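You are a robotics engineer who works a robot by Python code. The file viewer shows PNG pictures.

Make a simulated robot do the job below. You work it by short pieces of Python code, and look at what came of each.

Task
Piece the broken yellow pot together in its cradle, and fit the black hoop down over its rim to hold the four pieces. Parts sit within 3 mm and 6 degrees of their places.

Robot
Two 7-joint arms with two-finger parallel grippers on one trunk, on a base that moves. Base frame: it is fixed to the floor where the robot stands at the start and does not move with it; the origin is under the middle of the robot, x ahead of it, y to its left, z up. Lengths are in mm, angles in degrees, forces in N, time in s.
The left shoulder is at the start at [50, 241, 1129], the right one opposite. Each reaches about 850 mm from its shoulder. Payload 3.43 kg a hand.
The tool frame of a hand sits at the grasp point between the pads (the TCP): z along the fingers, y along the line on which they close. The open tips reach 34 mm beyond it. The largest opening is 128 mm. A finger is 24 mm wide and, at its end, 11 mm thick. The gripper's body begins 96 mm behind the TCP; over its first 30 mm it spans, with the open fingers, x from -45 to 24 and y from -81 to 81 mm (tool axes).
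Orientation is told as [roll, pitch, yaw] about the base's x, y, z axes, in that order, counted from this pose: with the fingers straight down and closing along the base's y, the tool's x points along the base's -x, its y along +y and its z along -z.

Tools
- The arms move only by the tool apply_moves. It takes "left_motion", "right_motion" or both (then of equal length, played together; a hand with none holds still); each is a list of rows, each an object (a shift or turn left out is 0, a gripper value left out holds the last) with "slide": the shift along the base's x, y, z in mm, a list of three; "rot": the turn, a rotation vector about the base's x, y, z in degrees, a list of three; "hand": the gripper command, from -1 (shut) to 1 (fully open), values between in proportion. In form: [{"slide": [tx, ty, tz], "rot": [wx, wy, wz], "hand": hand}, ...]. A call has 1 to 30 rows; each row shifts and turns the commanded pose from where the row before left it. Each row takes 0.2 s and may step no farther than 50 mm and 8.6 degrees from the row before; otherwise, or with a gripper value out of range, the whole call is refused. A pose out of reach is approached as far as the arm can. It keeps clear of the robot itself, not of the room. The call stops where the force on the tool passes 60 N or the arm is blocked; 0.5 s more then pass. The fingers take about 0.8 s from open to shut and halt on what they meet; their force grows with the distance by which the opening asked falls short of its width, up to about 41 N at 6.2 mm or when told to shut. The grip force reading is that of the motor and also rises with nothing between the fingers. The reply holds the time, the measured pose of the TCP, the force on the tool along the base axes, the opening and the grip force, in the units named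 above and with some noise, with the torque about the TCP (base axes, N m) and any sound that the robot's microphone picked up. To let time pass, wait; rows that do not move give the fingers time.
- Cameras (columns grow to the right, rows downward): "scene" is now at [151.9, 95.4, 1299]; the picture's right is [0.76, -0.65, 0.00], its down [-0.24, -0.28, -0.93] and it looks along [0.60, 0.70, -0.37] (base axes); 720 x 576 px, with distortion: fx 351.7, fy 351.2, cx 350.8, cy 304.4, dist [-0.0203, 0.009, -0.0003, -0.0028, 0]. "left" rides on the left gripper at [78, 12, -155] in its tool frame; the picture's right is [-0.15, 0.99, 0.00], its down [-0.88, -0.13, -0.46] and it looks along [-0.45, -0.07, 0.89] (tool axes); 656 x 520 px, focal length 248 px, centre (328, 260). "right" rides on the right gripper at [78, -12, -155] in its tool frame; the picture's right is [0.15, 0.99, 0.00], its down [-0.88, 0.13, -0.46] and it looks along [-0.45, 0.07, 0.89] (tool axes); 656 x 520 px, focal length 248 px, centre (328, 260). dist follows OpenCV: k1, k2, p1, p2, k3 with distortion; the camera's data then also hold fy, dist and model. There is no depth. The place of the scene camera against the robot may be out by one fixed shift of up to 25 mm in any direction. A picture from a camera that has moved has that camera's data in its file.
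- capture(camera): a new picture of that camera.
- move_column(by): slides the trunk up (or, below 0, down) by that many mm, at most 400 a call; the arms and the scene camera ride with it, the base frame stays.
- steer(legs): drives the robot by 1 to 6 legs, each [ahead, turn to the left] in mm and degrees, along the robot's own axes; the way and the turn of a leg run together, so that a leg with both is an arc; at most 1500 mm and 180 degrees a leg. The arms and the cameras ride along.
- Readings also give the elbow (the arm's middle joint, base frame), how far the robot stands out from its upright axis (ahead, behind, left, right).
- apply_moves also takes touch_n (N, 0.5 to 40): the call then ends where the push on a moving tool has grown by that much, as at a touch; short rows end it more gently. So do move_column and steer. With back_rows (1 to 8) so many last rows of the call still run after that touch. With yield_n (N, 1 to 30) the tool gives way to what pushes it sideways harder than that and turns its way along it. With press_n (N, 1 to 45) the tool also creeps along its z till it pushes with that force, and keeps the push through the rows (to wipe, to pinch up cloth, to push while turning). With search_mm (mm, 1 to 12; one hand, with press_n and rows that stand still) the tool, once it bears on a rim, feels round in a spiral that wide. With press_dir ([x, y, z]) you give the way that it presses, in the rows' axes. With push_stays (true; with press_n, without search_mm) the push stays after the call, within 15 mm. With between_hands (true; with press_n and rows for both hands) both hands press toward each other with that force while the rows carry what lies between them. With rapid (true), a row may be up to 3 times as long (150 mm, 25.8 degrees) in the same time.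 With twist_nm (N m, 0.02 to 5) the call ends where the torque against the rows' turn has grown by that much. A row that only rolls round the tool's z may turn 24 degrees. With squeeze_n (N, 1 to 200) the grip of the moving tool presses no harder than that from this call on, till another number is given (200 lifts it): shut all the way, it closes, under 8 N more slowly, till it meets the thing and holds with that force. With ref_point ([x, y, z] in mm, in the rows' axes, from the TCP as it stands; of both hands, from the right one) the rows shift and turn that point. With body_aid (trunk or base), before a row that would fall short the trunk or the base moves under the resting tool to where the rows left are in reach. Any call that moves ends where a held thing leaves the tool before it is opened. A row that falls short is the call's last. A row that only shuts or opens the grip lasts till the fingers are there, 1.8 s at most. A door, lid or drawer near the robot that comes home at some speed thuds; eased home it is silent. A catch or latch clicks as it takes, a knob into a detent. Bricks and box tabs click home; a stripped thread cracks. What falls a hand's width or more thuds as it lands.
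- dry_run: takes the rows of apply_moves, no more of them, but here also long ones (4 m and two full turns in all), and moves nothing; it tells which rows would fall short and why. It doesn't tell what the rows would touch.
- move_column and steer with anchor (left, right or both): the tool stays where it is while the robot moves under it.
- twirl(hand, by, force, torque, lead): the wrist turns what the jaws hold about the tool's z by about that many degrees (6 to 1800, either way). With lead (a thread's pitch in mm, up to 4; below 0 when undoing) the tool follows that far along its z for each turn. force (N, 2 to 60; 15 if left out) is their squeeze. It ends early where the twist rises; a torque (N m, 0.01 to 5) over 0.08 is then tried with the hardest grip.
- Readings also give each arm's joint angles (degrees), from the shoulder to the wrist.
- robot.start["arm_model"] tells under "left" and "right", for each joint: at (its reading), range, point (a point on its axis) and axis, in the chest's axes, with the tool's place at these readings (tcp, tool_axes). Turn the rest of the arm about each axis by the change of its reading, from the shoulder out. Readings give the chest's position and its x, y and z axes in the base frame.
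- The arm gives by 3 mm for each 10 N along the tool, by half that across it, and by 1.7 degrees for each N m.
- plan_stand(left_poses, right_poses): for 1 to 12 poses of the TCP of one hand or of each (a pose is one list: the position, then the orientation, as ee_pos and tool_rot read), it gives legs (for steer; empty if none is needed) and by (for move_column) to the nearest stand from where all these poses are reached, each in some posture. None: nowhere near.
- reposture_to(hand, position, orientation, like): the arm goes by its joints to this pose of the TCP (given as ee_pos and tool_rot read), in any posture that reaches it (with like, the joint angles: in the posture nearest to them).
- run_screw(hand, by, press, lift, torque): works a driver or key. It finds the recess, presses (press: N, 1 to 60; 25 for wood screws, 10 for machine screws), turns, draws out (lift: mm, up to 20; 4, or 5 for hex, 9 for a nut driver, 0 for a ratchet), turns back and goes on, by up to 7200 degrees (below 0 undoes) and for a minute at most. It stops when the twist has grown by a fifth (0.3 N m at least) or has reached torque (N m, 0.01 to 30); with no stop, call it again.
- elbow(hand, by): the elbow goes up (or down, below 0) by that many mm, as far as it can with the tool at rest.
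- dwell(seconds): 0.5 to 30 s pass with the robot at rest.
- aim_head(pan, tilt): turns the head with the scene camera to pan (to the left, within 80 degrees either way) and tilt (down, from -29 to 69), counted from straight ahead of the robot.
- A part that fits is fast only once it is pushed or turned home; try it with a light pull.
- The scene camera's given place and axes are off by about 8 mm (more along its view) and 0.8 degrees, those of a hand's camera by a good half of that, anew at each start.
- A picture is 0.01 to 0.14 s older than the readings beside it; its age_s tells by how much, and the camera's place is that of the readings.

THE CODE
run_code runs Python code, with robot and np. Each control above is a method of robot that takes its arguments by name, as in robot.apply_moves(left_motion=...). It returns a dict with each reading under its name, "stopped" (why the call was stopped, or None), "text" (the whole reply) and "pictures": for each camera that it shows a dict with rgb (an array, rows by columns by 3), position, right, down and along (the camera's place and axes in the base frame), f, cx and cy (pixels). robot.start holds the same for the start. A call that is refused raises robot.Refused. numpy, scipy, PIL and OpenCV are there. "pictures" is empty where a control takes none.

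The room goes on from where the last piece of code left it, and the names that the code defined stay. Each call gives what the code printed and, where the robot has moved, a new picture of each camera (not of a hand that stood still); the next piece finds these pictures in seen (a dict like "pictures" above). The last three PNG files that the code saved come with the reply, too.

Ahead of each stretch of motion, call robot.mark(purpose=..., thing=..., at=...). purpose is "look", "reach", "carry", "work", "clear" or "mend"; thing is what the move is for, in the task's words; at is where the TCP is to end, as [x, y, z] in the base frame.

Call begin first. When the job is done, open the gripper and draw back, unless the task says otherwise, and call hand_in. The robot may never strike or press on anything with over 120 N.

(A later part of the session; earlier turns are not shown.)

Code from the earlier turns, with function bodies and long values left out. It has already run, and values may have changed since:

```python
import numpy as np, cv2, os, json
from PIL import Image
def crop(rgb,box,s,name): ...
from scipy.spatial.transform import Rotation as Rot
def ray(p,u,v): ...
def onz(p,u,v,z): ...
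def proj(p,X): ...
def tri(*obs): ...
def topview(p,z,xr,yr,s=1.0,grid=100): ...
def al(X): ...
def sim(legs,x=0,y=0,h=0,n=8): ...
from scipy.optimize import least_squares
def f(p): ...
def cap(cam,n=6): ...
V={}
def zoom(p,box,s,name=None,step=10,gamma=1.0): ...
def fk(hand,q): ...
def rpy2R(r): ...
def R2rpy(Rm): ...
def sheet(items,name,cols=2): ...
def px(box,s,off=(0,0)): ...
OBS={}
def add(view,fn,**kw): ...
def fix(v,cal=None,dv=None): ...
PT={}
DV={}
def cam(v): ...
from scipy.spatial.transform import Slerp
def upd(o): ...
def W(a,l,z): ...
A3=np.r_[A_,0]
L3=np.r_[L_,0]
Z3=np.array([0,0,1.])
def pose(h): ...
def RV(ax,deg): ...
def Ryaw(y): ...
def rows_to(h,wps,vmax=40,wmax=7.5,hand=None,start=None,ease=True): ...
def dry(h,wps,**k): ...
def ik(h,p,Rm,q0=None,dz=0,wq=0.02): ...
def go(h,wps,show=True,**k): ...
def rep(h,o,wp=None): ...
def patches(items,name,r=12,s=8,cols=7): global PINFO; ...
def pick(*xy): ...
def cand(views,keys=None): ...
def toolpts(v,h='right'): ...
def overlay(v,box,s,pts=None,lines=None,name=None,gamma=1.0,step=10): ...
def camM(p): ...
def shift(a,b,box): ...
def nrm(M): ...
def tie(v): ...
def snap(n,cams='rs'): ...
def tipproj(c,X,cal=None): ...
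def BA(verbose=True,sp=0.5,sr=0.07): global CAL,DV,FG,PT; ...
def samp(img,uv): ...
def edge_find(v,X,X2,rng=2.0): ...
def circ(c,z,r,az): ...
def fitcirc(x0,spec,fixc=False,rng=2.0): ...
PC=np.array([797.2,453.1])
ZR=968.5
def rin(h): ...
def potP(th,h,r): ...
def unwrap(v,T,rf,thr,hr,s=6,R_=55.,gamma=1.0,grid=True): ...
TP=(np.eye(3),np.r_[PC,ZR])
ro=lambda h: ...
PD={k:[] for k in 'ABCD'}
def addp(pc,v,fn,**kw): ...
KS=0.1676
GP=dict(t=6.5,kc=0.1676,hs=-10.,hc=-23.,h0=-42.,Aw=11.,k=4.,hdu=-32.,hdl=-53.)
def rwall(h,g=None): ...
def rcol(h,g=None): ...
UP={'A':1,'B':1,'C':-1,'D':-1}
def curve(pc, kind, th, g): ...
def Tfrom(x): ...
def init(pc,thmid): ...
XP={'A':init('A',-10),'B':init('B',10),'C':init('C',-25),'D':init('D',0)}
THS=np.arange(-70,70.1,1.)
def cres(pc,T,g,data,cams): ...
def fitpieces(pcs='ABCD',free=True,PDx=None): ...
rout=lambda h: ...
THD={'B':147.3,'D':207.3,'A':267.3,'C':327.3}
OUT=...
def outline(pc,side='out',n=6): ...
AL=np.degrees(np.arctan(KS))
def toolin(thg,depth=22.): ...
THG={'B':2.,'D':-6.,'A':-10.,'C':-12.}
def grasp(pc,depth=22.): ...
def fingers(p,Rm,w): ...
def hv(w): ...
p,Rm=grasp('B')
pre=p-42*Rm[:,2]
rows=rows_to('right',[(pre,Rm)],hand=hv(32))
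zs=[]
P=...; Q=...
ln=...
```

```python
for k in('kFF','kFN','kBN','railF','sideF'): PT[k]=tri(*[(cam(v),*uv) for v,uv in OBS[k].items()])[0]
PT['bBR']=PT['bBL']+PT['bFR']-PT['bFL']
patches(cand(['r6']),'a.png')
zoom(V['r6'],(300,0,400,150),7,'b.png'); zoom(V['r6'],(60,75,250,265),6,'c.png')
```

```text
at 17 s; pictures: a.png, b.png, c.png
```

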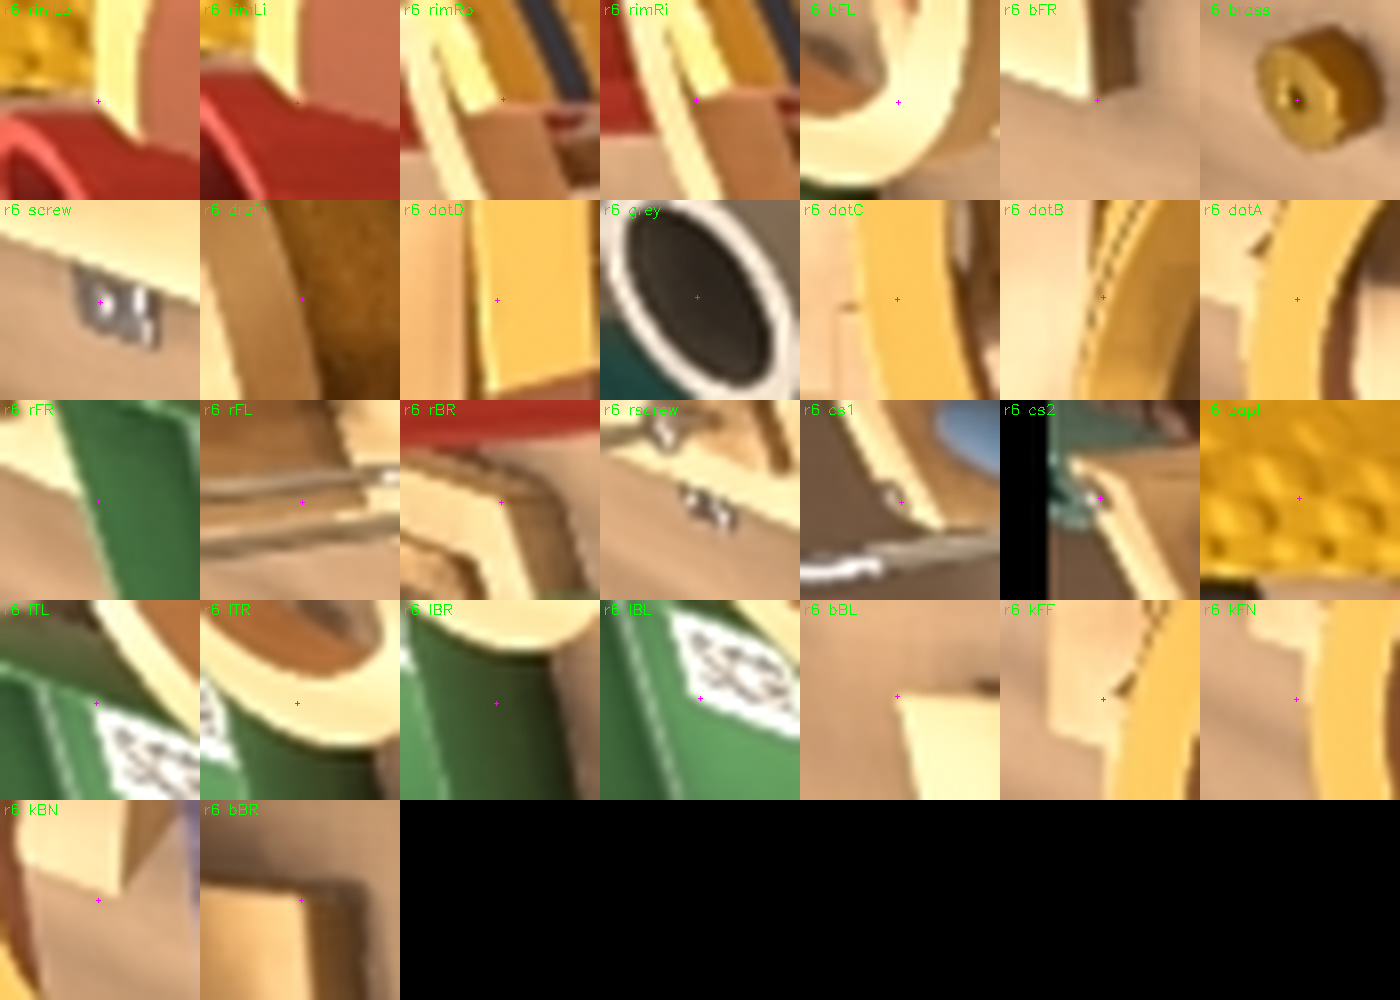

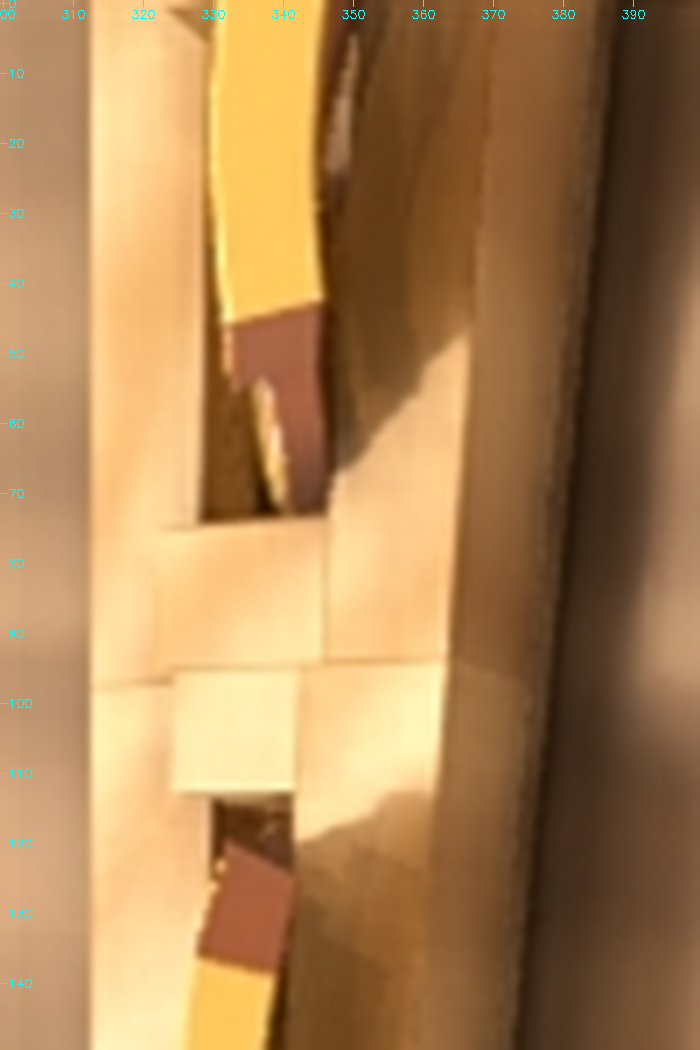

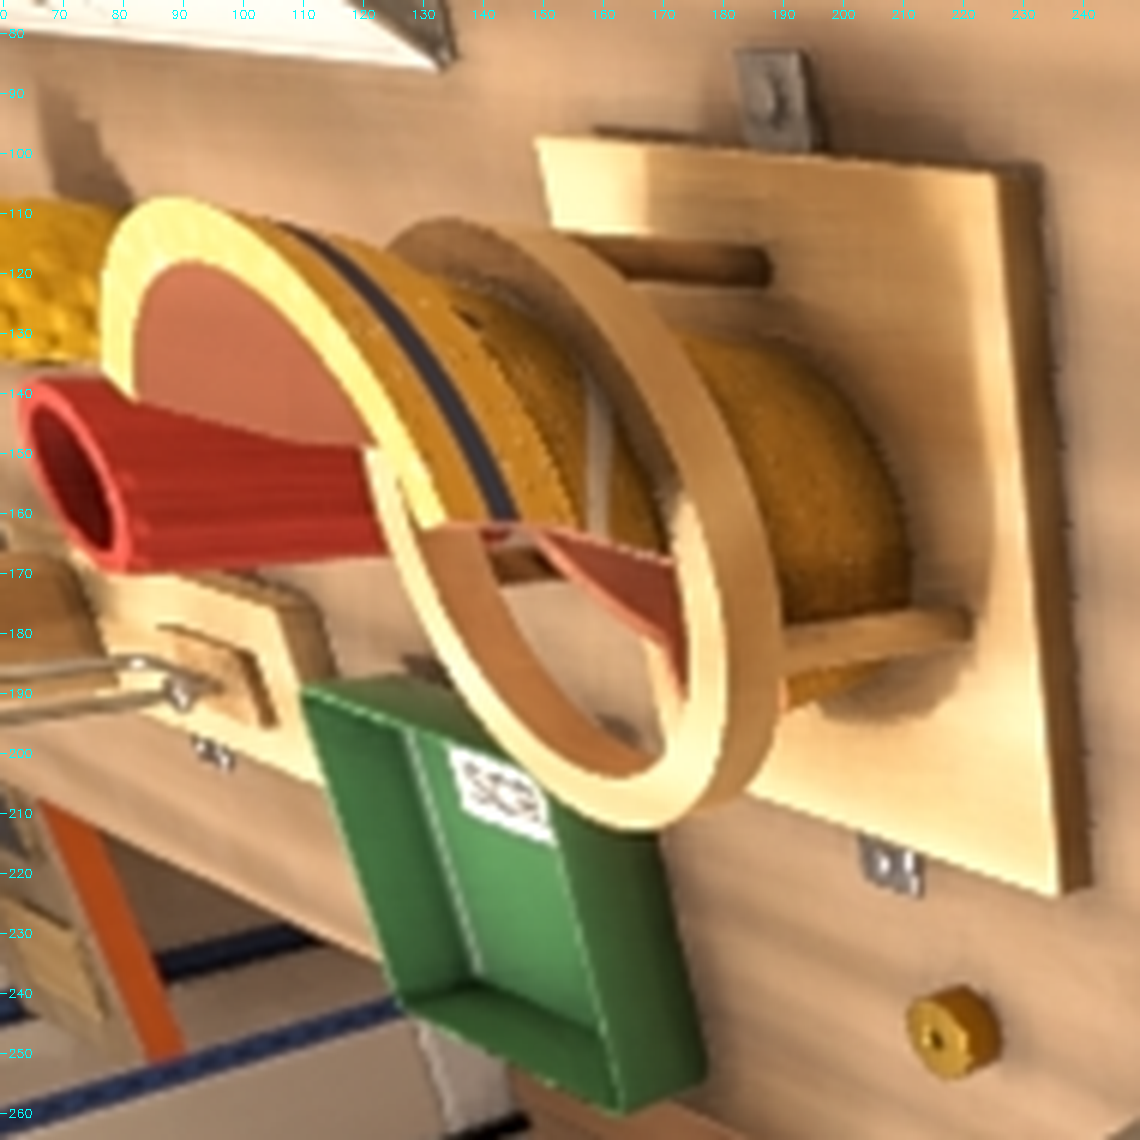

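```python
pick((298,102),(696,99),(1094,100),(1296,97),(698,297),(501,502),(96,706),(694,700),(897,693),(120,896),(302,896))
BA(['rimLi','rimRi','bFL','bFR','bBR','bBL','drain','dotB','kBN'])
DV['r5']=DV['r4']; DV['s5']=DV['s4']
fn=px((260,130),6)
addp('B','r6',fn,cL=[(484,428)],cR=[(400,753)],iL=[(540,466)],iR=[(454,747)],top=[(440,490),(410,570),(396,660)],topin=[(495,528),(465,600),(452,680)])
addp('C','r6',fn,cL=[(408,40)],cR=[(484,427)],iL=[(476,53)],iR=[(527,397)],top=[(397,150),(405,260),(435,350)],topin=[(463,150),(470,240),(495,330)])
addp('A','r6',fn,cL=[(427,884)],iL=[(480,908)],top=[(385,945),(366,1040),(385,1150)],topin=[(440,965),(420,1050),(435,1140)])
addp('D','r6',px((300,0),7),cR=[(225,323)],iR=[(322,303)],top=[(211,130)],topin=[(313,130)])
addp('A','s5',px((505,283),10),cR=[(606,310)]); addp('A','r2',px((15,270),7,(654,704)),cR=[(680,945)],cL=[(1058,1187)]); addp('A','r5',px((205,245),10,(0,704)),cL=[(549,1243)])
addp('B','r5',px((268,236),10,(0,684)),cL=[(657,1316)]); addp('D','r4',px((190,190),5),cL=[(1467,440)])
addp('C','r5',px((324,225),10,(0,576)),cR=[(58,1235)],cL=[(548,1173)])
for pc in 'ABCD': GP['L'+pc]=OUT[pc][0][0]; GP['R'+pc]=OUT[pc][-1][0]
GP['k']=3.0
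_curve=curve
def corner(pc,kind,g): return potP(np.array([g[kind[1]+pc]]),np.zeros(1),np.array([65.5 if kind[0]=='c' else 55.4]))
_cres=cres
def cres(pc,T,g,data,cams):
    cs=('cL','cR','iL','iR'); rest=[d for d in data if d[1] not in cs]
    out=[_cres(pc,T,g,rest,cams)] if rest else []
    for v,kind,uv in data:
        if kind in cs: out.append(0.8*(proj(cams[v],corner(pc,kind,g)@T[0].T+T[1])[0]-uv))
    return np.concatenate(out)
def fitpieces(pcs='ABCD',free=True,PDx=None):
    PDx=PDx or PD
    ks=[k for k in GP if k!='k'] if free else []; g0=np.array([GP[k] for k in ks]); sg=np.array([dict(t=.5,kc=.05,hs=3,hc=3,h0=5,Aw=5,hdu=5,hdl=5).get(k,2) for k in ks])
    cams={v:cam(v) for pc in pcs for v,_,_ in PDx[pc]}
    def f(x):
        g=dict(GP); g.update(zip(ks,x[:len(ks)]))
        return np.concatenate([0.3*(x[:len(ks)]-g0)/sg]+[cres(pc,Tfrom(x[len(ks)+6*i:]),g,PDx[pc],cams) for i,pc in enumerate(pcs)])
    s=least_squares(f,np.r_[g0,np.concatenate([XP[p] for p in pcs])],loss='soft_l1',f_scale=0.5,x_scale='jac')
    GP.update(zip(ks,s.x[:len(ks)])); print({k:round(float(v),2) for k,v in GP.items()},np.std(s.fun))
    for i,pc in enumerate(pcs):
        XP[pc]=s.x[len(ks)+6*i:len(ks)+6*i+6]; Rm,t=Tfrom(XP[pc]); ax=Rm[:,2]; p,Rt=grasp(pc)
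        print(pc,'lean',np.degrees(np.arctan2(-ax@L3,ax[2])).round(1),'roll',np.degrees(np.arcsin(ax@A3)).round(1),'rms',np.std(cres(pc,(Rm,t),GP,PDx[pc],cams)).round(2),al(p).round(1),p[2].round(1),R2rpy(Rt).round(1))
fitpieces()
def rimface(pc):
    th=np.linspace(GP['L'+pc],GP['R'+pc],20); z=0*th
    a=potP(th,z,z+65.5); b=potP(th,z,z+55.4)[::-1]; return np.vstack([a,b,a[:1]])
ln=[rimface(pc)@Tfrom(XP[pc])[0].T+Tfrom(XP[pc])[1] for pc in 'ABCD']
p,Rm=toolpts('r6')
overlay('r6',(280,100,400,330),5,lines=ln,pts=fingers(p,Rm,31.5),name='a.png')
```

```text
cost 68.70131084635605 210 finger [-0.418  0.775 -0.345]
s [-12.16  -1.31 -10.8   -0.07  -0.16  -0.06   2.5    3.12   9.38] +- [1.53 5.11 3.48 0.13 0.12 0.08 1.02 1.68 6.06]
l [ 2.94 -0.53  4.37 -0.16  0.05 -0.12] +- [0.54 0.75 1.14 0.16 0.13 0.1 ]
r [-2.39 -3.63 -1.28 -0.24  0.44  0.23] +- [0.32 0.58 1.03 0.08 0.07 0.07]
rimLi [770.  501.7 968.4] [ 836.9 -379.9] [0.5 0.4 1.1] {'s1': 0.3, 'r1': 0.2, 'r3': 0.1, 'r2': 0.1, 'r6': 0.1}
rimRi [850.2 437.1 968.7] [ 825.4 -482.2] [0.5 0.4 1. ] {'s1': 0.4, 'r1': 0.5, 's0': 0.6, 'r3': 0.3, 'r6': 0.0}
bFL [680.6 427.4 852.7] [ 726.2 -344.4] [0.5 0.4 1.2] {'s1': 0.3, 'r1': 0.6, 'l0': 0.3, 's0': 0.4, 'r3': 0.1, 'r2': 0.7, 's3': 0.4, 's4': 0.3}
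bFR [823.  336.5 852.2] [ 726.  -513.3] [0.5 0.4 1.1] {'s1': 0.5, 'r1': 0.8, 's0': 0.2, 'r3': 0.5, 'r4': 0.5, 'r6': 0.2}
drain [796.8 452.9 862.9] [ 810.1 -428.7] [0.7 0.5 1.6] {'s1': 0.1, 'r1': 0.2, 'r3': 0.1, 'r2': 0.1}
dotB [1028.   289.8  909.2] [ 796.7 -711.3] [0.9 0.6 1.4] {'s1': 0.3, 's0': 0.1, 'r4': 0.2}
bBL [771.5 569.8 852.7] [ 895.1 -344.5] [0.6 0.6 1.1] {'s0': 0.2, 's1': 0.2, 'r3': 0.1, 'r2': 0.3, 'r6': 0.1}
bBR [914.3 478.9 852.1] [ 895.2 -513.8] [0.6 0.6 1.3] {'r4': 0.1, 'r6': 0.1}
kBN [978.2 165.8 880.3] [ 665.4 -735.9] [0.7 0.6 1.1] {'s5': 0.3, 'r2': 0.4, 's0': 0.5, 'r6': 0.2}
[ 0.2  0.   0.5 -0.9 -0.3 -0.4  0.6  0.9  0.6 -0.7 -0.4  0.6 -0.1 -0.6  0.2  0.4  0.4 -0.6 -1.1 -0.4  0.7 -0.3  0.4  1.1  2.6  0.2 -0.6 -0.3]
{'t': 6.23, 'kc': 0.05, 'hs': -10.66, 'hc': -24.66, 'h0': -38.8, 'Aw': 10.51, 'k': 3.0, 'hdu': -28.7, 'hdl': -49.04, 'LA': -43.75, 'RA': 24.5, 'LB': -27.2, 'RB': 22.15, 'LC': -33.63, 'RC': 15.73, 'LD': -38.66, 'RD': 15.08} 0.31809994089399607
A lean 35.0 roll 3.5 rms 0.32 [ 709.  -732.5] 940.5 [ -25.6   -0.8 -117.6]
B lean 40.9 roll 1.2 rms 0.33 [ 795.7 -734.4] 944.2 [ -31.2   -4.  -125.3]
C lean 40.4 roll 0.3 rms 0.36 [ 852.4 -726.3] 938.8 [ -30.1    8.3 -112.2]
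D lean 39.2 roll -1.1 rms 0.23 [ 955.1 -720.3] 939.8 [ -29.6   -1.4 -125.9]
at 17 s; pictures: a.png
```

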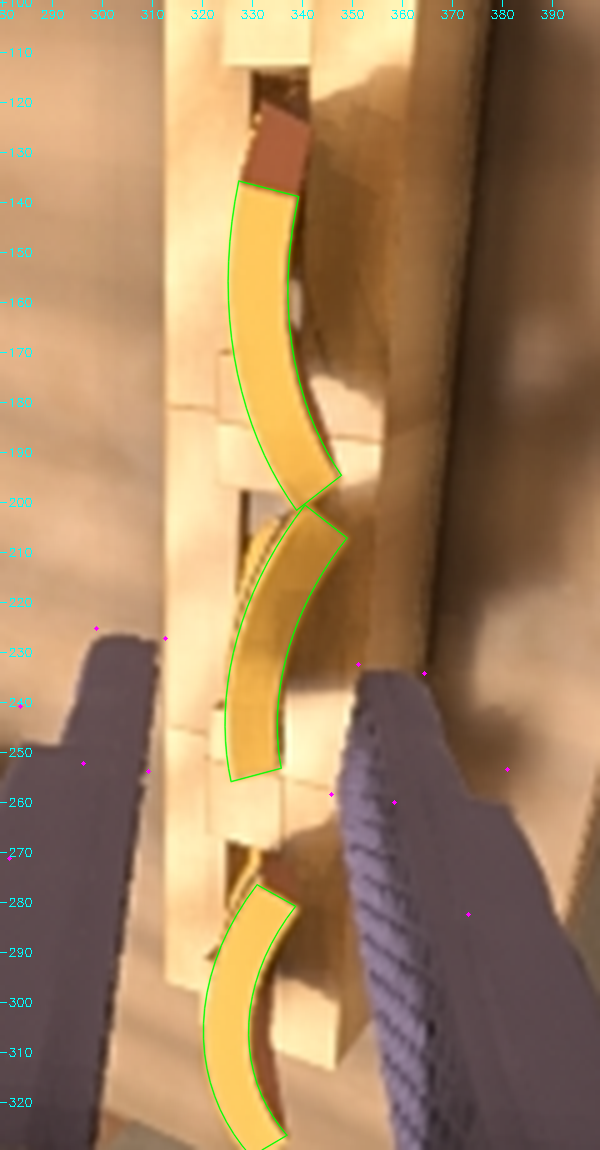

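```python
def cyl(X): d=np.array(X)[:2]-PC; return np.array([np.degrees(np.arctan2(d[1],d[0]))%360,X[2]-ZR,np.linalg.norm(d)]).round(1)
print('rim out',fitcirc(list(PC)+[968.6,66],[('r3',-12,105),('s4',-10,115),('r1',-10,115),('r6',-10,100)]))
print('rim in',fitcirc(list(PC)+[968.6,56],[('r3',-12,115),('s4',-10,115),('r1',-10,115),('r6',10,110)]))
print('ring in',fitcirc(list(PC)+[921,53],[('r3',125,320),('s4',150,330),('r2',120,250),('r6',190,320)]))
def prof(th,kc=0.1676,t=6.3,hc=-24.7):
    hs=np.array([0,0,hc,hc,-48,-48,hc,0.]); r=np.array([55.4,65.5,65.5+kc*hc,55.4+t+KS*hc,55.4+t-KS*48,55.4-KS*48,55.4+KS*hc,55.4])
    return potP(np.interp(-hs,[0,24.7,48],th),hs,r)+TP[1]
ims=[]
for v,box in(('r3',(395,100,455,140)),('r2',(300,270,340,315)),('s4',(275,308,305,350)),('s0',(438,320,462,350))):
    s=min(600//(box[2]-box[0]),500//(box[3]-box[1]))
    ims.append(np.vstack([zoom(V[v],box,s,step=5),overlay(v,box,s,lines=[prof([119,127,129])],step=5)]))
h=max(i.shape[0] for i in ims); Image.fromarray(np.hstack([np.pad(i,((0,h-i.shape[0]),(0,3),(0,0))) for i in ims])).save('a.png')
X,e=tri((cam('r3'),*px((270,40),6)(928,433)),(cam('r2'),*px((190,160),6)(808,765))); print(cyl(X),e)
az=np.arange(-20,40,3.)
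overlay('r6',(95,100,175,185),11,lines=[circ(PC,ZR,65.5,az),circ(PC,ZR-10.7,63.7,az),circ(PC,ZR-24.7,61.4,az),(circ(PC,ZR-24.7,64.3,az),(255,0,255))],name='b.png',step=5);
```

```text
rim out (array([797.41, 453.37, 968.25,  65.67]), np.float64(0.17), 162)
rim in (array([797.26, 453.22, 968.46,  55.37]), np.float64(0.15), 163)
ring in (array([797.42, 453.37, 921.25,  53.87]), np.float64(0.22), 210)
[125.8 -25.9  62.9] [1.4, 1.4]
at 17 s; pictures: a.png, b.png
```

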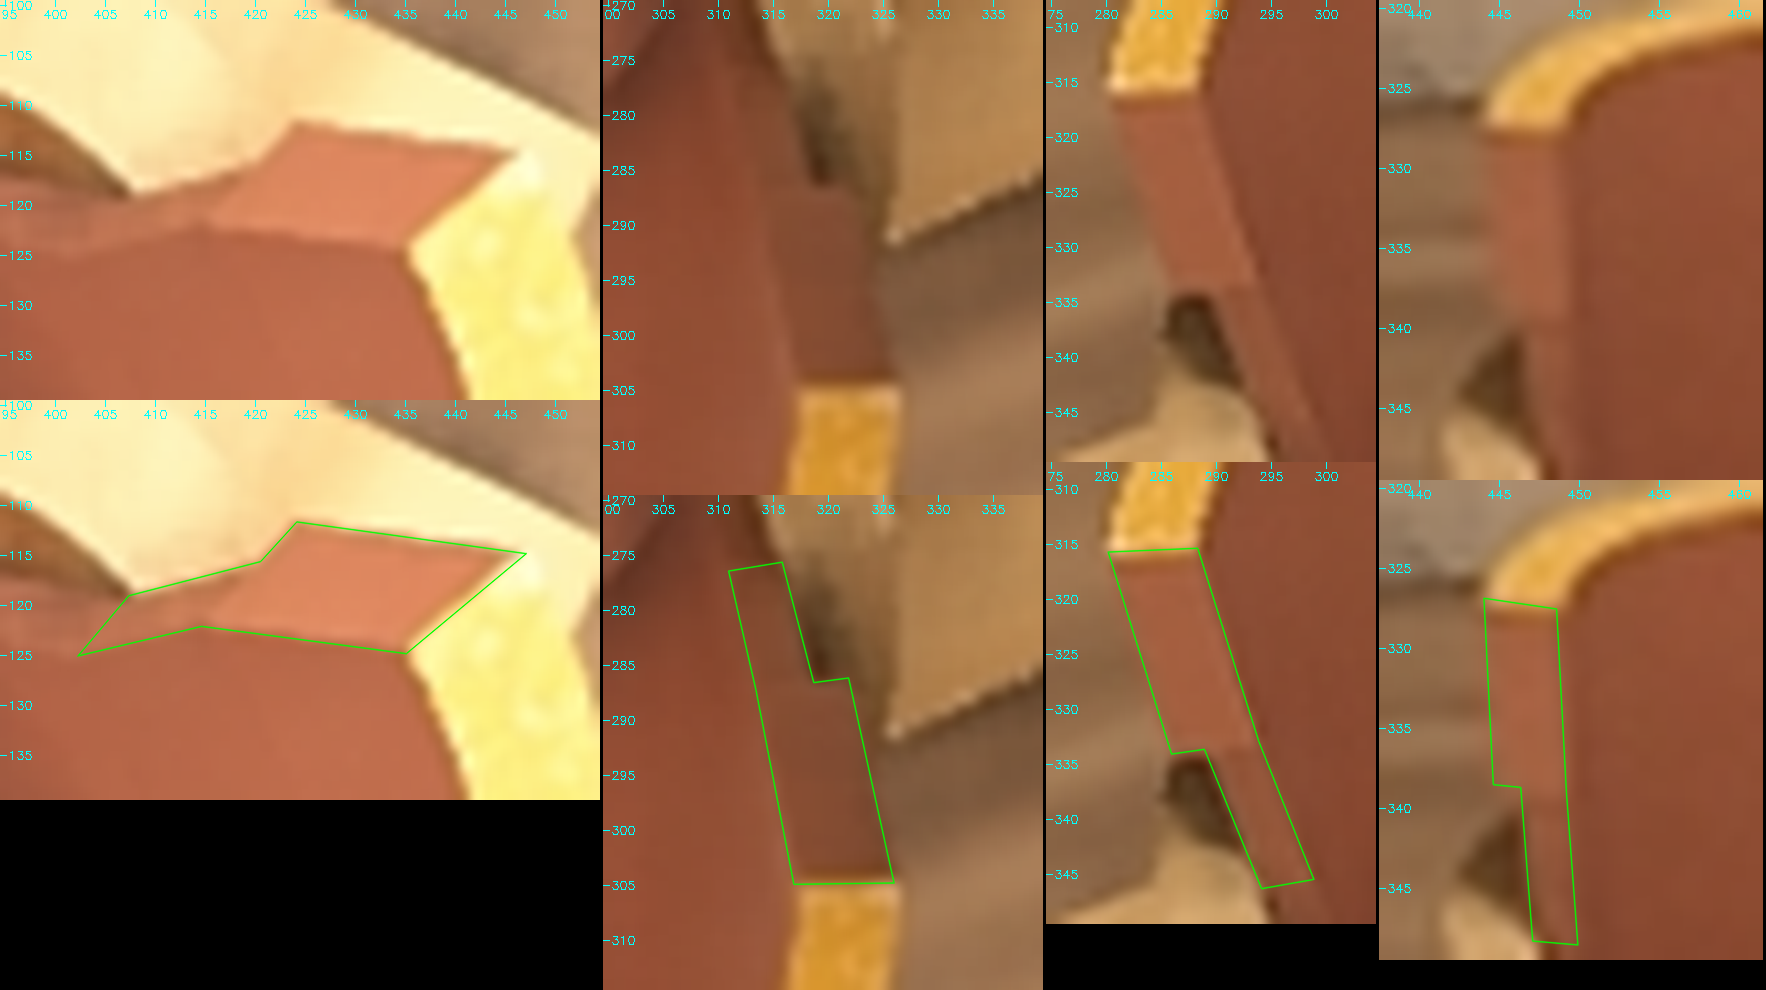

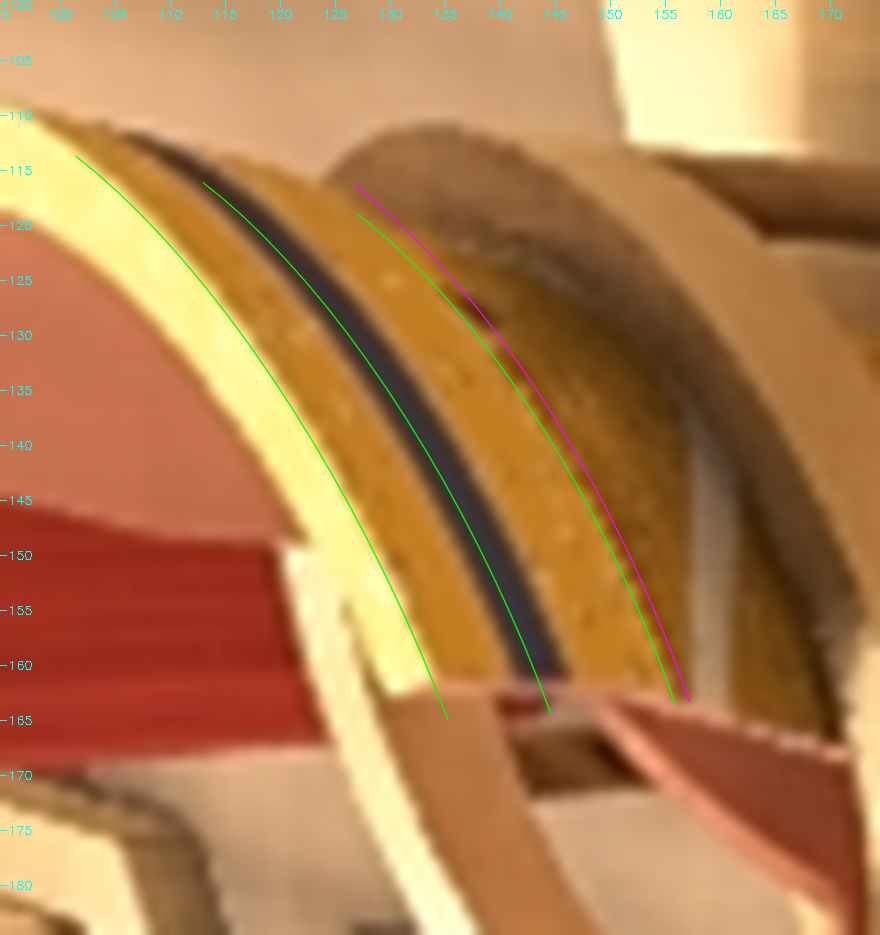

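```python
GP['kc']=KS; GP['t']=6.3; PC=np.array([797.3,453.3]); ZR=968.4; TP=(np.eye(3),np.r_[PC,ZR])
FIXED=('k','kc','t')
def fitpieces(pcs='ABCD',free=True,PDx=None):
    PDx=PDx or PD
    ks=[k for k in GP if k not in FIXED] if free else []; g0=np.array([GP[k] for k in ks]); sg=np.array([dict(hs=3,hc=3,h0=5,Aw=5,hdu=5,hdl=5).get(k,2) for k in ks])
    cams={v:cam(v) for pc in pcs for v,_,_ in PDx[pc]}
    def f(x):
        g=dict(GP); g.update(zip(ks,x[:len(ks)]))
        return np.concatenate([0.3*(x[:len(ks)]-g0)/sg]+[cres(pc,Tfrom(x[len(ks)+6*i:]),g,PDx[pc],cams) for i,pc in enumerate(pcs)])
    s=least_squares(f,np.r_[g0,np.concatenate([XP[p] for p in pcs])],loss='soft_l1',f_scale=0.5,x_scale='jac')
    GP.update(zip(ks,s.x[:len(ks)])); print({k:round(float(v),2) for k,v in GP.items()},np.std(s.fun))
    for i,pc in enumerate(pcs):
        XP[pc]=s.x[len(ks)+6*i:len(ks)+6*i+6]; Rm,t=Tfrom(XP[pc]); ax=Rm[:,2]; p,Rt=grasp(pc)
        print(pc,'lean',np.degrees(np.arctan2(-ax@L3,ax[2])).round(1),'roll',np.degrees(np.arcsin(ax@A3)).round(1),'rms',np.std(cres(pc,(Rm,t),GP,PDx[pc],cams)).round(2),al(p).round(1),p[2].round(1),R2rpy(Rt).round(1))
fitpieces()
p,Rm=grasp('B'); pc_,Rc=pose('right'); print((p-pc_)@Rc,Rot.from_matrix(Rc.T@Rm).as_rotvec(degrees=True))
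o=go('right',[(p-22*Rm[:,2],Rm),(p,Rm)],vmax=14,touch_n=5)
snap(7)
ln=[rimface(pc)@Tfrom(XP[pc])[0].T+Tfrom(XP[pc])[1] for pc in 'ABCD']
overlay('r7',(270,170,400,335),6,lines=ln,name='a.png');
```

```text
{'t': 6.3, 'kc': 0.17, 'hs': -10.81, 'hc': -24.89, 'h0': -38.72, 'Aw': 10.59, 'k': 3.0, 'hdu': -28.74, 'hdl': -48.88, 'LA': -43.82, 'RA': 24.45, 'LB': -27.32, 'RB': 22.08, 'LC': -33.69, 'RC': 15.66, 'LD': -38.83, 'RD': 14.95} 0.3290707059911503
A lean 35.4 roll 3.5 rms 0.34 [ 709.  -732.6] 940.5 [ -26.    -0.8 -117.5]
B lean 40.8 roll 1.0 rms 0.37 [ 795.6 -734.3] 944.2 [ -31.2   -3.8 -125.3]
C lean 40.4 roll 0.2 rms 0.36 [ 852.3 -726.3] 938.7 [ -30.2    8.4 -112.2]
D lean 39.0 roll -1.1 rms 0.24 [ 955.  -720.1] 939.7 [ -29.5   -1.1 -125.6]
[-1.884  2.65  47.103] [ 2.113 -0.233  0.987]
t=19.4 stop=None pos=[1045.7  277.9  945.4] rpy=[-30.9, -3.8, -125.2] F=[-0.4, 0.2, 0.4] T=[-0.01, -0.01, 0.01] w=31.5 g=0.1 q=[121.8, 104.0, -108.3, 77.5, -68.6, 106.4, 0.9] chest=[411.5, 168.7, 1129.8] err=[-1.078  1.444  1.182] [-0.157 -0.217  0.156]
  | right joints allow a turn about the tool's z of: [170.0, -170.0]
at 19 s; pictures: scene, right, a.png
```

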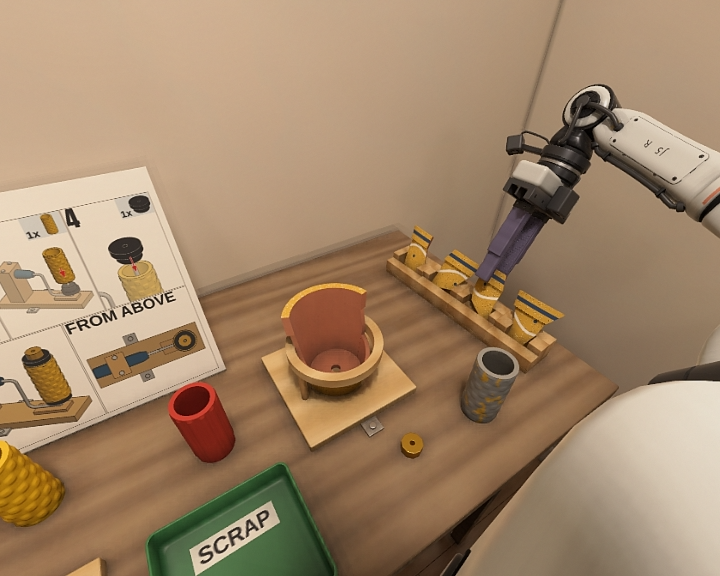

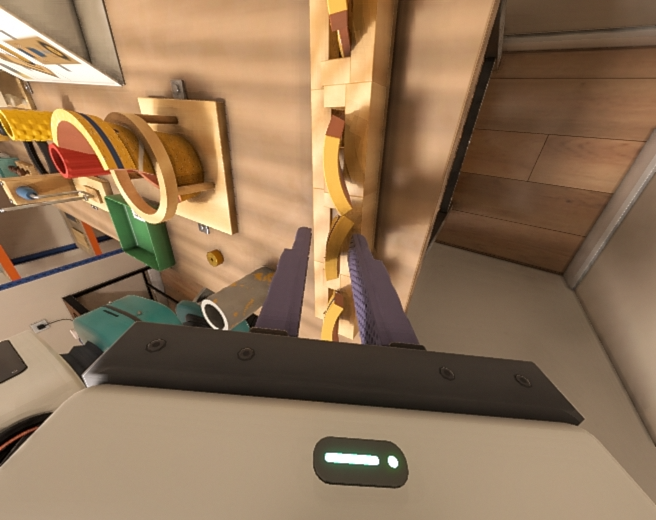

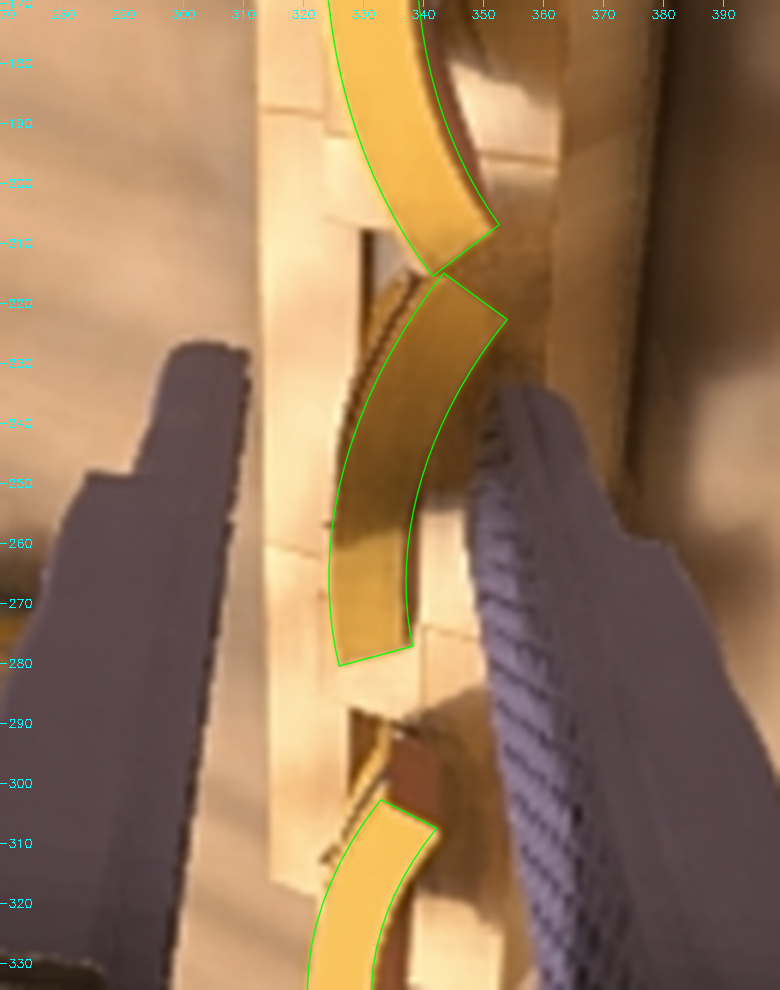

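```python
p,Rm=grasp('B'); pc_,Rc=pose('right'); d=p-pc_
o=upd(robot.apply_moves(right_motion=[{'slide':[float(x) for x in d],'hand':-1},{'hand':-1},{},{},{},{}],squeeze_n=20)); rep('right',o,(p,Rm))
snap(8)
overlay('r8',(270,170,400,335),6,lines=ln,name='a.png'); zoom(V['s8'],(450,240,540,330),10,'b.png');
```

```text
t=20.8 stop=None pos=[1046.1  276.4  942.8] rpy=[-30.8, -3.8, -125.3] F=[1.4, -2.4, 0.6] T=[-0.12, -0.08, 0.06] w=11.4 g=18.9 q=[121.6, 104.2, -108.2, 77.3, -68.8, 106.4, 0.6] chest=[411.5, 168.6, 1129.8] err=[-0.678 -0.056 -1.418] [-0.215 -0.299  0.063]
  | right joints allow a turn about the tool's z of: [170.0, -170.0]
at 21 s; pictures: scene, right, a.png, b.png
```

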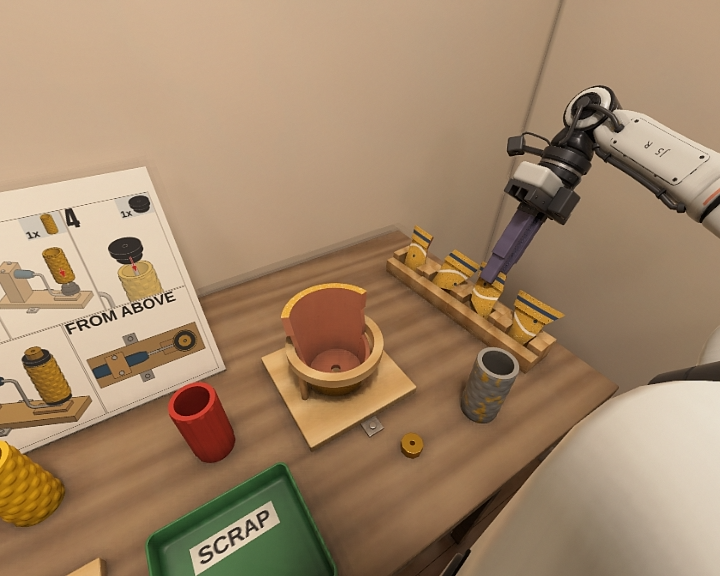

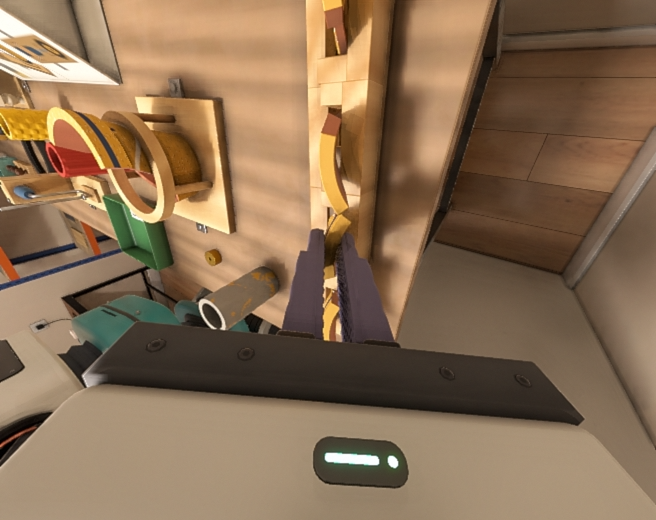

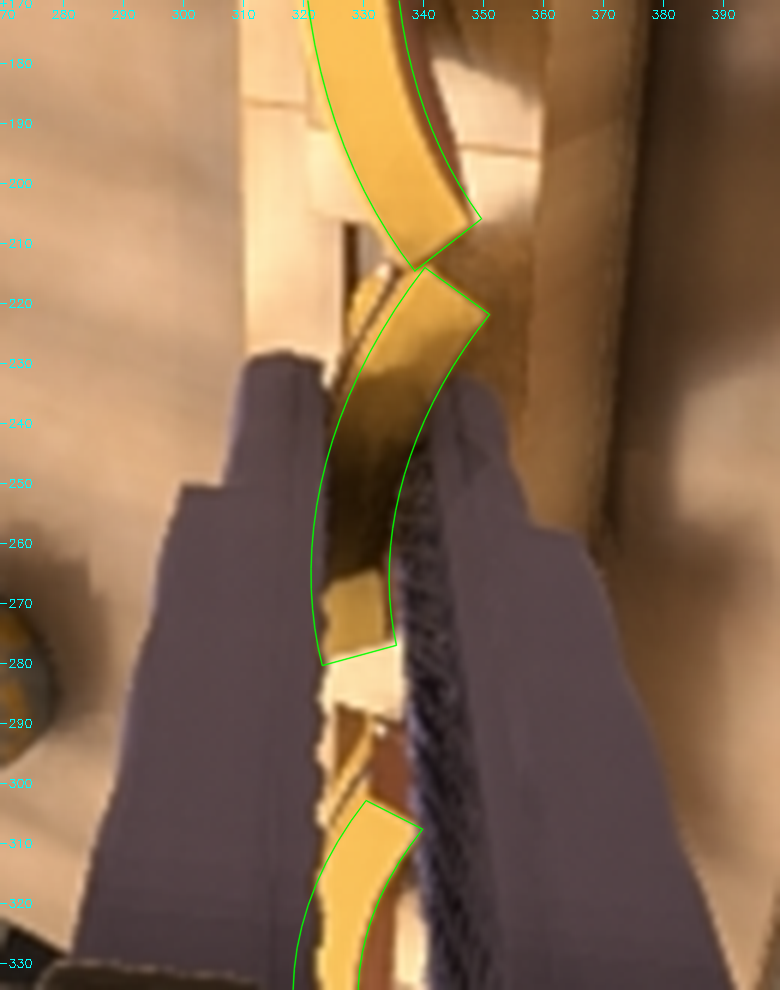

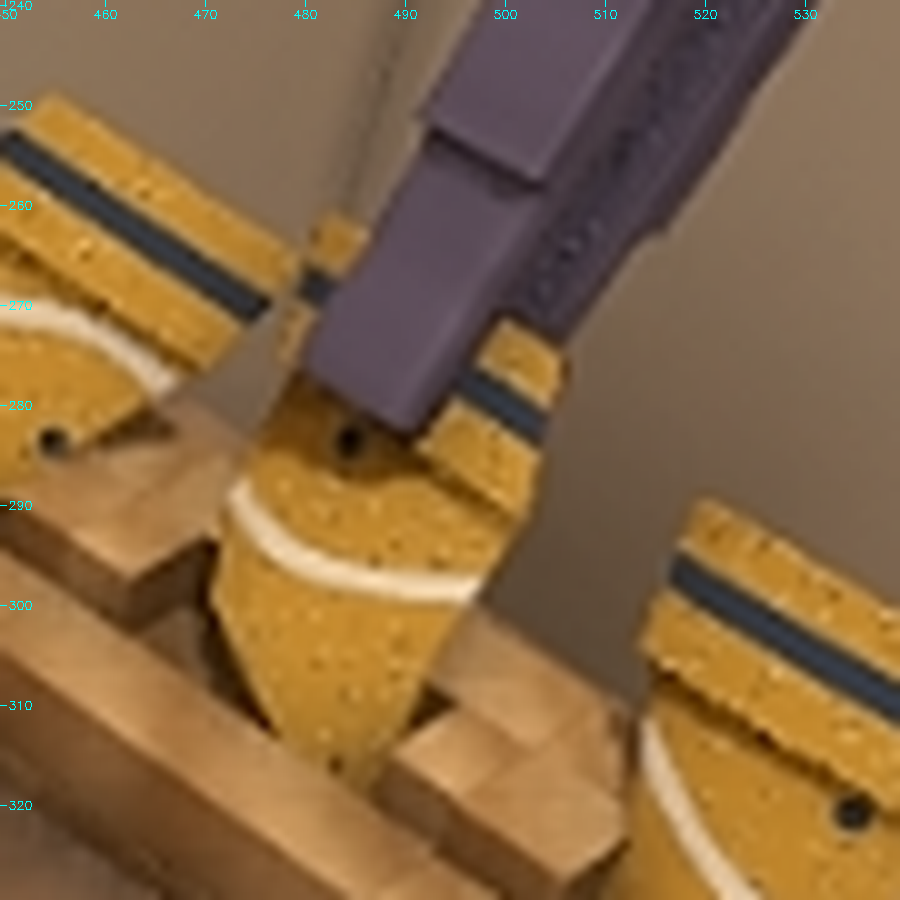

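```python
from scipy.spatial import cKDTree
from matplotlib.path import Path as MPath
```

```text
Traceback (most recent call last):
  File "code33", line 3, in <module>
    from matplotlib.path import Path as MPath
ModuleNotFoundError: No module named 'matplotlib'
at 21 s; pictures: none, as the robot has not moved
```

```python
from scipy.spatial import cKDTree
def inpoly(poly,P):
    c=np.array(poly,np.float32); return np.array([cv2.pointPolygonTest(c,(float(a),float(b)),False)>=0 for a,b in P])
def solid(poly,step=1.5):
    o=np.array(poly,float); TH,H=np.meshgrid(np.arange(o[:,0].min(),o[:,0].max(),step),np.arange(o[:,1].min(),0.01,step)); P=np.c_[TH.ravel(),H.ravel()]; P=P[inpoly(poly,P)]
    oo=np.vstack([o,o[:1]]); E=np.concatenate([np.linspace(oo[i],oo[i+1],int(np.linalg.norm(oo[i+1]-oo[i])/0.6)+2) for i in range(len(o))])
    out=[potP(P[:,0],P[:,1],rin(P[:,1])),potP(P[:,0],P[:,1],rout(P[:,1]))]
    for f_ in np.linspace(0,1,9): out.append(potP(E[:,0],E[:,1],rin(E[:,1])*(1-f_)+f_*rout(E[:,1])))
    return np.vstack(out)
OUT={'B':[(-27.3,0),(-20.3,-25),(-18,-48),(-7.7,-64),(48,-88),(35,-48),(32,-25),(22.1,0)],
     'D':[(-37.5,0),(-27.5,-25),(-24.5,-48),(-11.3,-88),(31.5,-74),(29.5,-50),(19,-25),(15.6,0)],
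     'A':[(-43.8,0),(-40.5,-25),(-30,-50),(-28,-74),(1.5,-86),(12.5,-49),(14,-25),(24.5,0)],
     'C':[(-34.3,0),(-45.3,-25),(-47,-49),(-58,-86),(1.3,-63),(3.3,-49),(12.6,-25),(16,0)]}
SOL={pc:solid(OUT[pc]) for pc in OUT}
BASE=solid([(-16,0),(-19.7,-25),(-29,-49),(-31,-63.3),(-91,-86.3),(-121,-74.3),(-164,-88.3),(-220.7,-64.3),(-231,-48),(-233.3,-25),(-240.5,0),(-376,0)][::1][:-1]+[(-376,0),(-376,-110),(-16,-110)])
BASE=np.vstack([solid([(-16,0),(119.5,0),(126.6,-25),(128.9,-48),(139.2,-64.3),(196,-88.4),(239,-74.4),(269,-86.4),(329,-63.4),(331,-49),(340.3,-25),(344,0),(344,-110),(-16,-110)])])+TP[1]
RING=np.vstack([circ(PC,z,r,np.arange(0,360,1.)) for z in(921.3,) for r in np.arange(53.9,66.1,1)]+[circ(PC,921.3-d,53.9-KS*d,np.arange(0,360,1.)) for d in range(12)])
CYL=np.vstack([circ(c,z,r,np.arange(0,360,5.)) for c,zt in((PT['grey'],941),(W(805,-250,0),926)) for z in np.arange(845,zt+1,4) for r in(26,)])
STATE={pc:Tfrom(XP[pc]) for pc in 'ABCD'}
def placeT(pc): return RV(Z3,THD[pc]),np.r_[PC,ZR]
def obst(ex): return cKDTree(np.vstack([BASE,RING,CYL]+[SOL[k]@STATE[k][0].T+STATE[k][1] for k in STATE if k!=ex]))
def inhand(pc,p,Rm,T): return Rm.T@T[0],Rm.T@(T[1]-p)
def toolfor(H,T): Rm=T[0]@H[0].T; return T[1]-Rm@H[1],Rm
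def fing(w): return np.array([[x,sg*(w/2+y),z] for sg in(-1,1) for x in(-12,0,12) for z in range(34,-40,-6) for y in(0,11 if z>10 else 18)])
def clear(pc,H,rows,start=None,w=11.4):
    P,Q=start or pose('right'); tr=obst(pc); X=(SOL[pc]@H[0].T+H[1])[::3] if H is not None else None; out=[]
    for r in rows:
        for k in range(2):
            P=P+np.array(r.get('slide',[0,0,0]))/2; Q=Rot.from_rotvec(np.array(r.get('rot',[0,0,0]))/2,degrees=True).as_matrix()@Q
            out.append((tr.query(X@Q.T+P)[0].min() if X is not None else 0,tr.query(fing(w)@Q.T+P)[0].min(),(X@Q.T+P)[:,2].min() if X is not None else 0))
    print(np.array(out).T.round(1))
def nomH(pc,depth=22.,thg=None):
    p,Rt=toolin(THG[pc] if thg is None else thg,depth); return Rt.T,-Rt.T@p
def hdesc(pc,H):
    Hn=nomH(pc); # pose of the real piece against the nominal grip, about the pad centre
    D=H[0]@Hn[0].T; c=np.array([0,0,23.]); cp=Hn[0].T@(c-Hn[1])
    return (H[0]@cp+H[1]-c).round(2),Rot.from_matrix(D).as_rotvec(degrees=True).round(2)
p,Rm=pose('right'); HB=inhand('B',p,Rm,STATE['B']); print(hdesc('B',HB))
def nt(th): n=np.array([np.cos(np.radians(th)),np.sin(np.radians(th)),0]); return n,np.cross(Z3,n)
pf,Rf=toolfor(nomH('B',23),placeT('B')); n,t=nt(THD['B']+THG['B']); print(pf,al(pf),R2rpy(Rf))
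def mid(Ra,Rb,f_): return Slerp([0,1],Rot.from_matrix([Ra,Rb]))(f_).as_matrix()
wps=[(p-45*Rm[:,2],Rm),(W(790,-715,1045),mid(Rm,Rf,.3)),(W(785,-560,1085),mid(Rm,Rf,.7)),(pf+[0,0,100]-25*n+8*t,Rf),(pf+[0,0,62]-3*n+3*t,Rf)]
clear('B',HB,rows_to('right',wps,vmax=35)); dry('right',wps,vmax=35);
```

```text
(array([ 0.35, -0.44, -1.51]), array([0.37, 0.02, 0.03]))
[744.25  484.799 980.191] [ 808.76  -367.212] [   9.514    0.    -120.7  ]
[[  2.9   6.4   9.1  13.9  18.7  21.1  27.3  36.   45.3  54.8  67.   79.3  91.1  85.2  80.5  77.8  76.5  77.1  72.6  62.7  54.6  50.   47.6  49.4  55.1  60.5
   60.1  52.1  40.2  29.6  23.4  17.6]
 [ 17.7  17.8  26.8  39.1  49.9  61.9  72.1  83.9  91.2  99.5 108.6 118.9 129.9 140.4 132.  121.6 111.7 103.3  95.5  90.1  86.9  85.6  85.2  85.6  87.8  88.1
   83.1  79.8  69.7  61.1  52.7  44.7]
 [855.1 862.3 876.1 889.9 903.7 917.8 929.1 940.7 946.7 952.9 958.2 963.6 968.  972.5 975.5 978.6 979.8 981.2 981.4 981.5 981.6 981.7 981.7 981.7 981.6 981.4
  981.1 980.8 970.9 961.  951.8 942.6]]
16 rows
every row is in reach
at 21 s; pictures: scene
```

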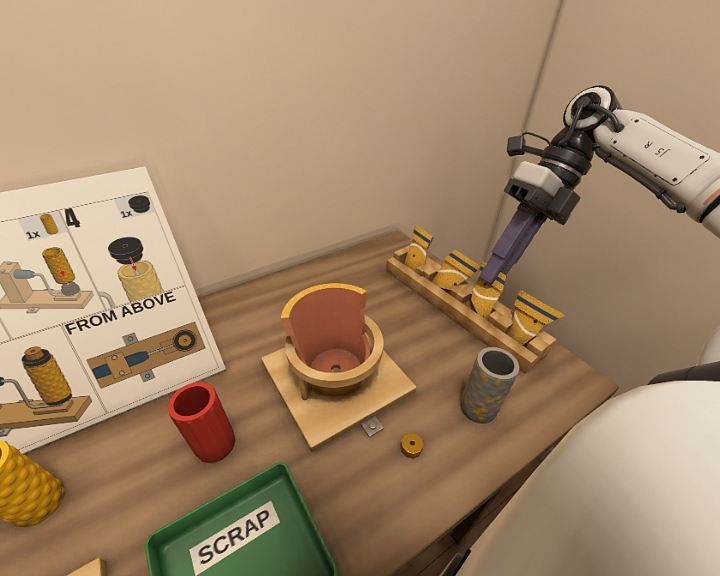

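```python
robot.mark(purpose="carry",thing="first pot piece",at=[float(x) for x in pf])
o=go('right',[wps[0]],vmax=15,touch_n=8)
if not o['stopped']:
    snap(9)
    o=go('right',wps[1:],vmax=35); snap(10)
    def showheld(pc,H,vs,name,s=7,half=55):
        ims=[]
        for v in vs:
            p,Rm=toolpts(v); T=(Rm@H[0],Rm@H[1]+p); X=outline(pc)@T[0].T+T[1]; Xi=outline(pc,'in')@T[0].T+T[1]
            c=proj(cam(v),X.mean(0))[0].astype(int); box=(c[0]-half+10,c[1]-half,c[0]+half-10,c[1]+half)
            ln=[X,(curve(pc,'white',np.arange(OUT[pc][2][0],OUT[pc][5][0],2),GP)@T[0].T+T[1],(255,0,255))] if v[0]=='s' else [rimface(pc)@T[0].T+T[1]]
            ims.append(np.vstack([zoom(V[v],box,s),overlay(v,box,s,lines=ln,pts=curve(pc,'dot',[0],GP)@T[0].T+T[1])])); print(v,box)
        Image.fromarray(np.hstack(ims)).save(name)
    showheld('B',HB,['s9','s10','r10'],'a.png',6)
```

```text
t=23.3 stop=None pos=[1065.1  263.3  981.2] rpy=[-30.9, -3.8, -125.3] F=[-0.3, -0.8, 0.5] T=[-0.01, -0.03, -0.02] w=11.3 g=17.4 q=[121.8, 101.2, -102.0, 70.4, -70.2, 113.8, -1.0] chest=[411.5, 168.7, 1129.8] err=[-1.286 -1.876 -0.168] [ 0.058  0.081 -0.007]
  | right joints allow a turn about the tool's z of: [170.0, -170.0]
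t=26.9 stop=None pos=[ 746.7  481.7 1040.2] rpy=[9.2, 0.0, -120.9] F=[-0.6, 0.9, -0.7] T=[0.0, 0.05, -0.01] w=11.3 g=17.0 q=[-38.9, 140.8, 53.1, 108.8, -57.7, 88.2, 67.9] chest=[412.5, 167.7, 1128.0] err=[ 1.402  1.012 -1.991] [ 0.161  0.27  -0.2  ]
  | right joints allow a turn about the tool's z of: [110.0, -250.0]
s9 (np.int64(456), np.int64(213), np.int64(546), np.int64(323))
s10 (np.int64(252), np.int64(264), np.int64(342), np.int64(374))
r10 (np.int64(284), np.int64(185), np.int64(374), np.int64(295))
at 27 s; pictures: scene, right, a.png
```

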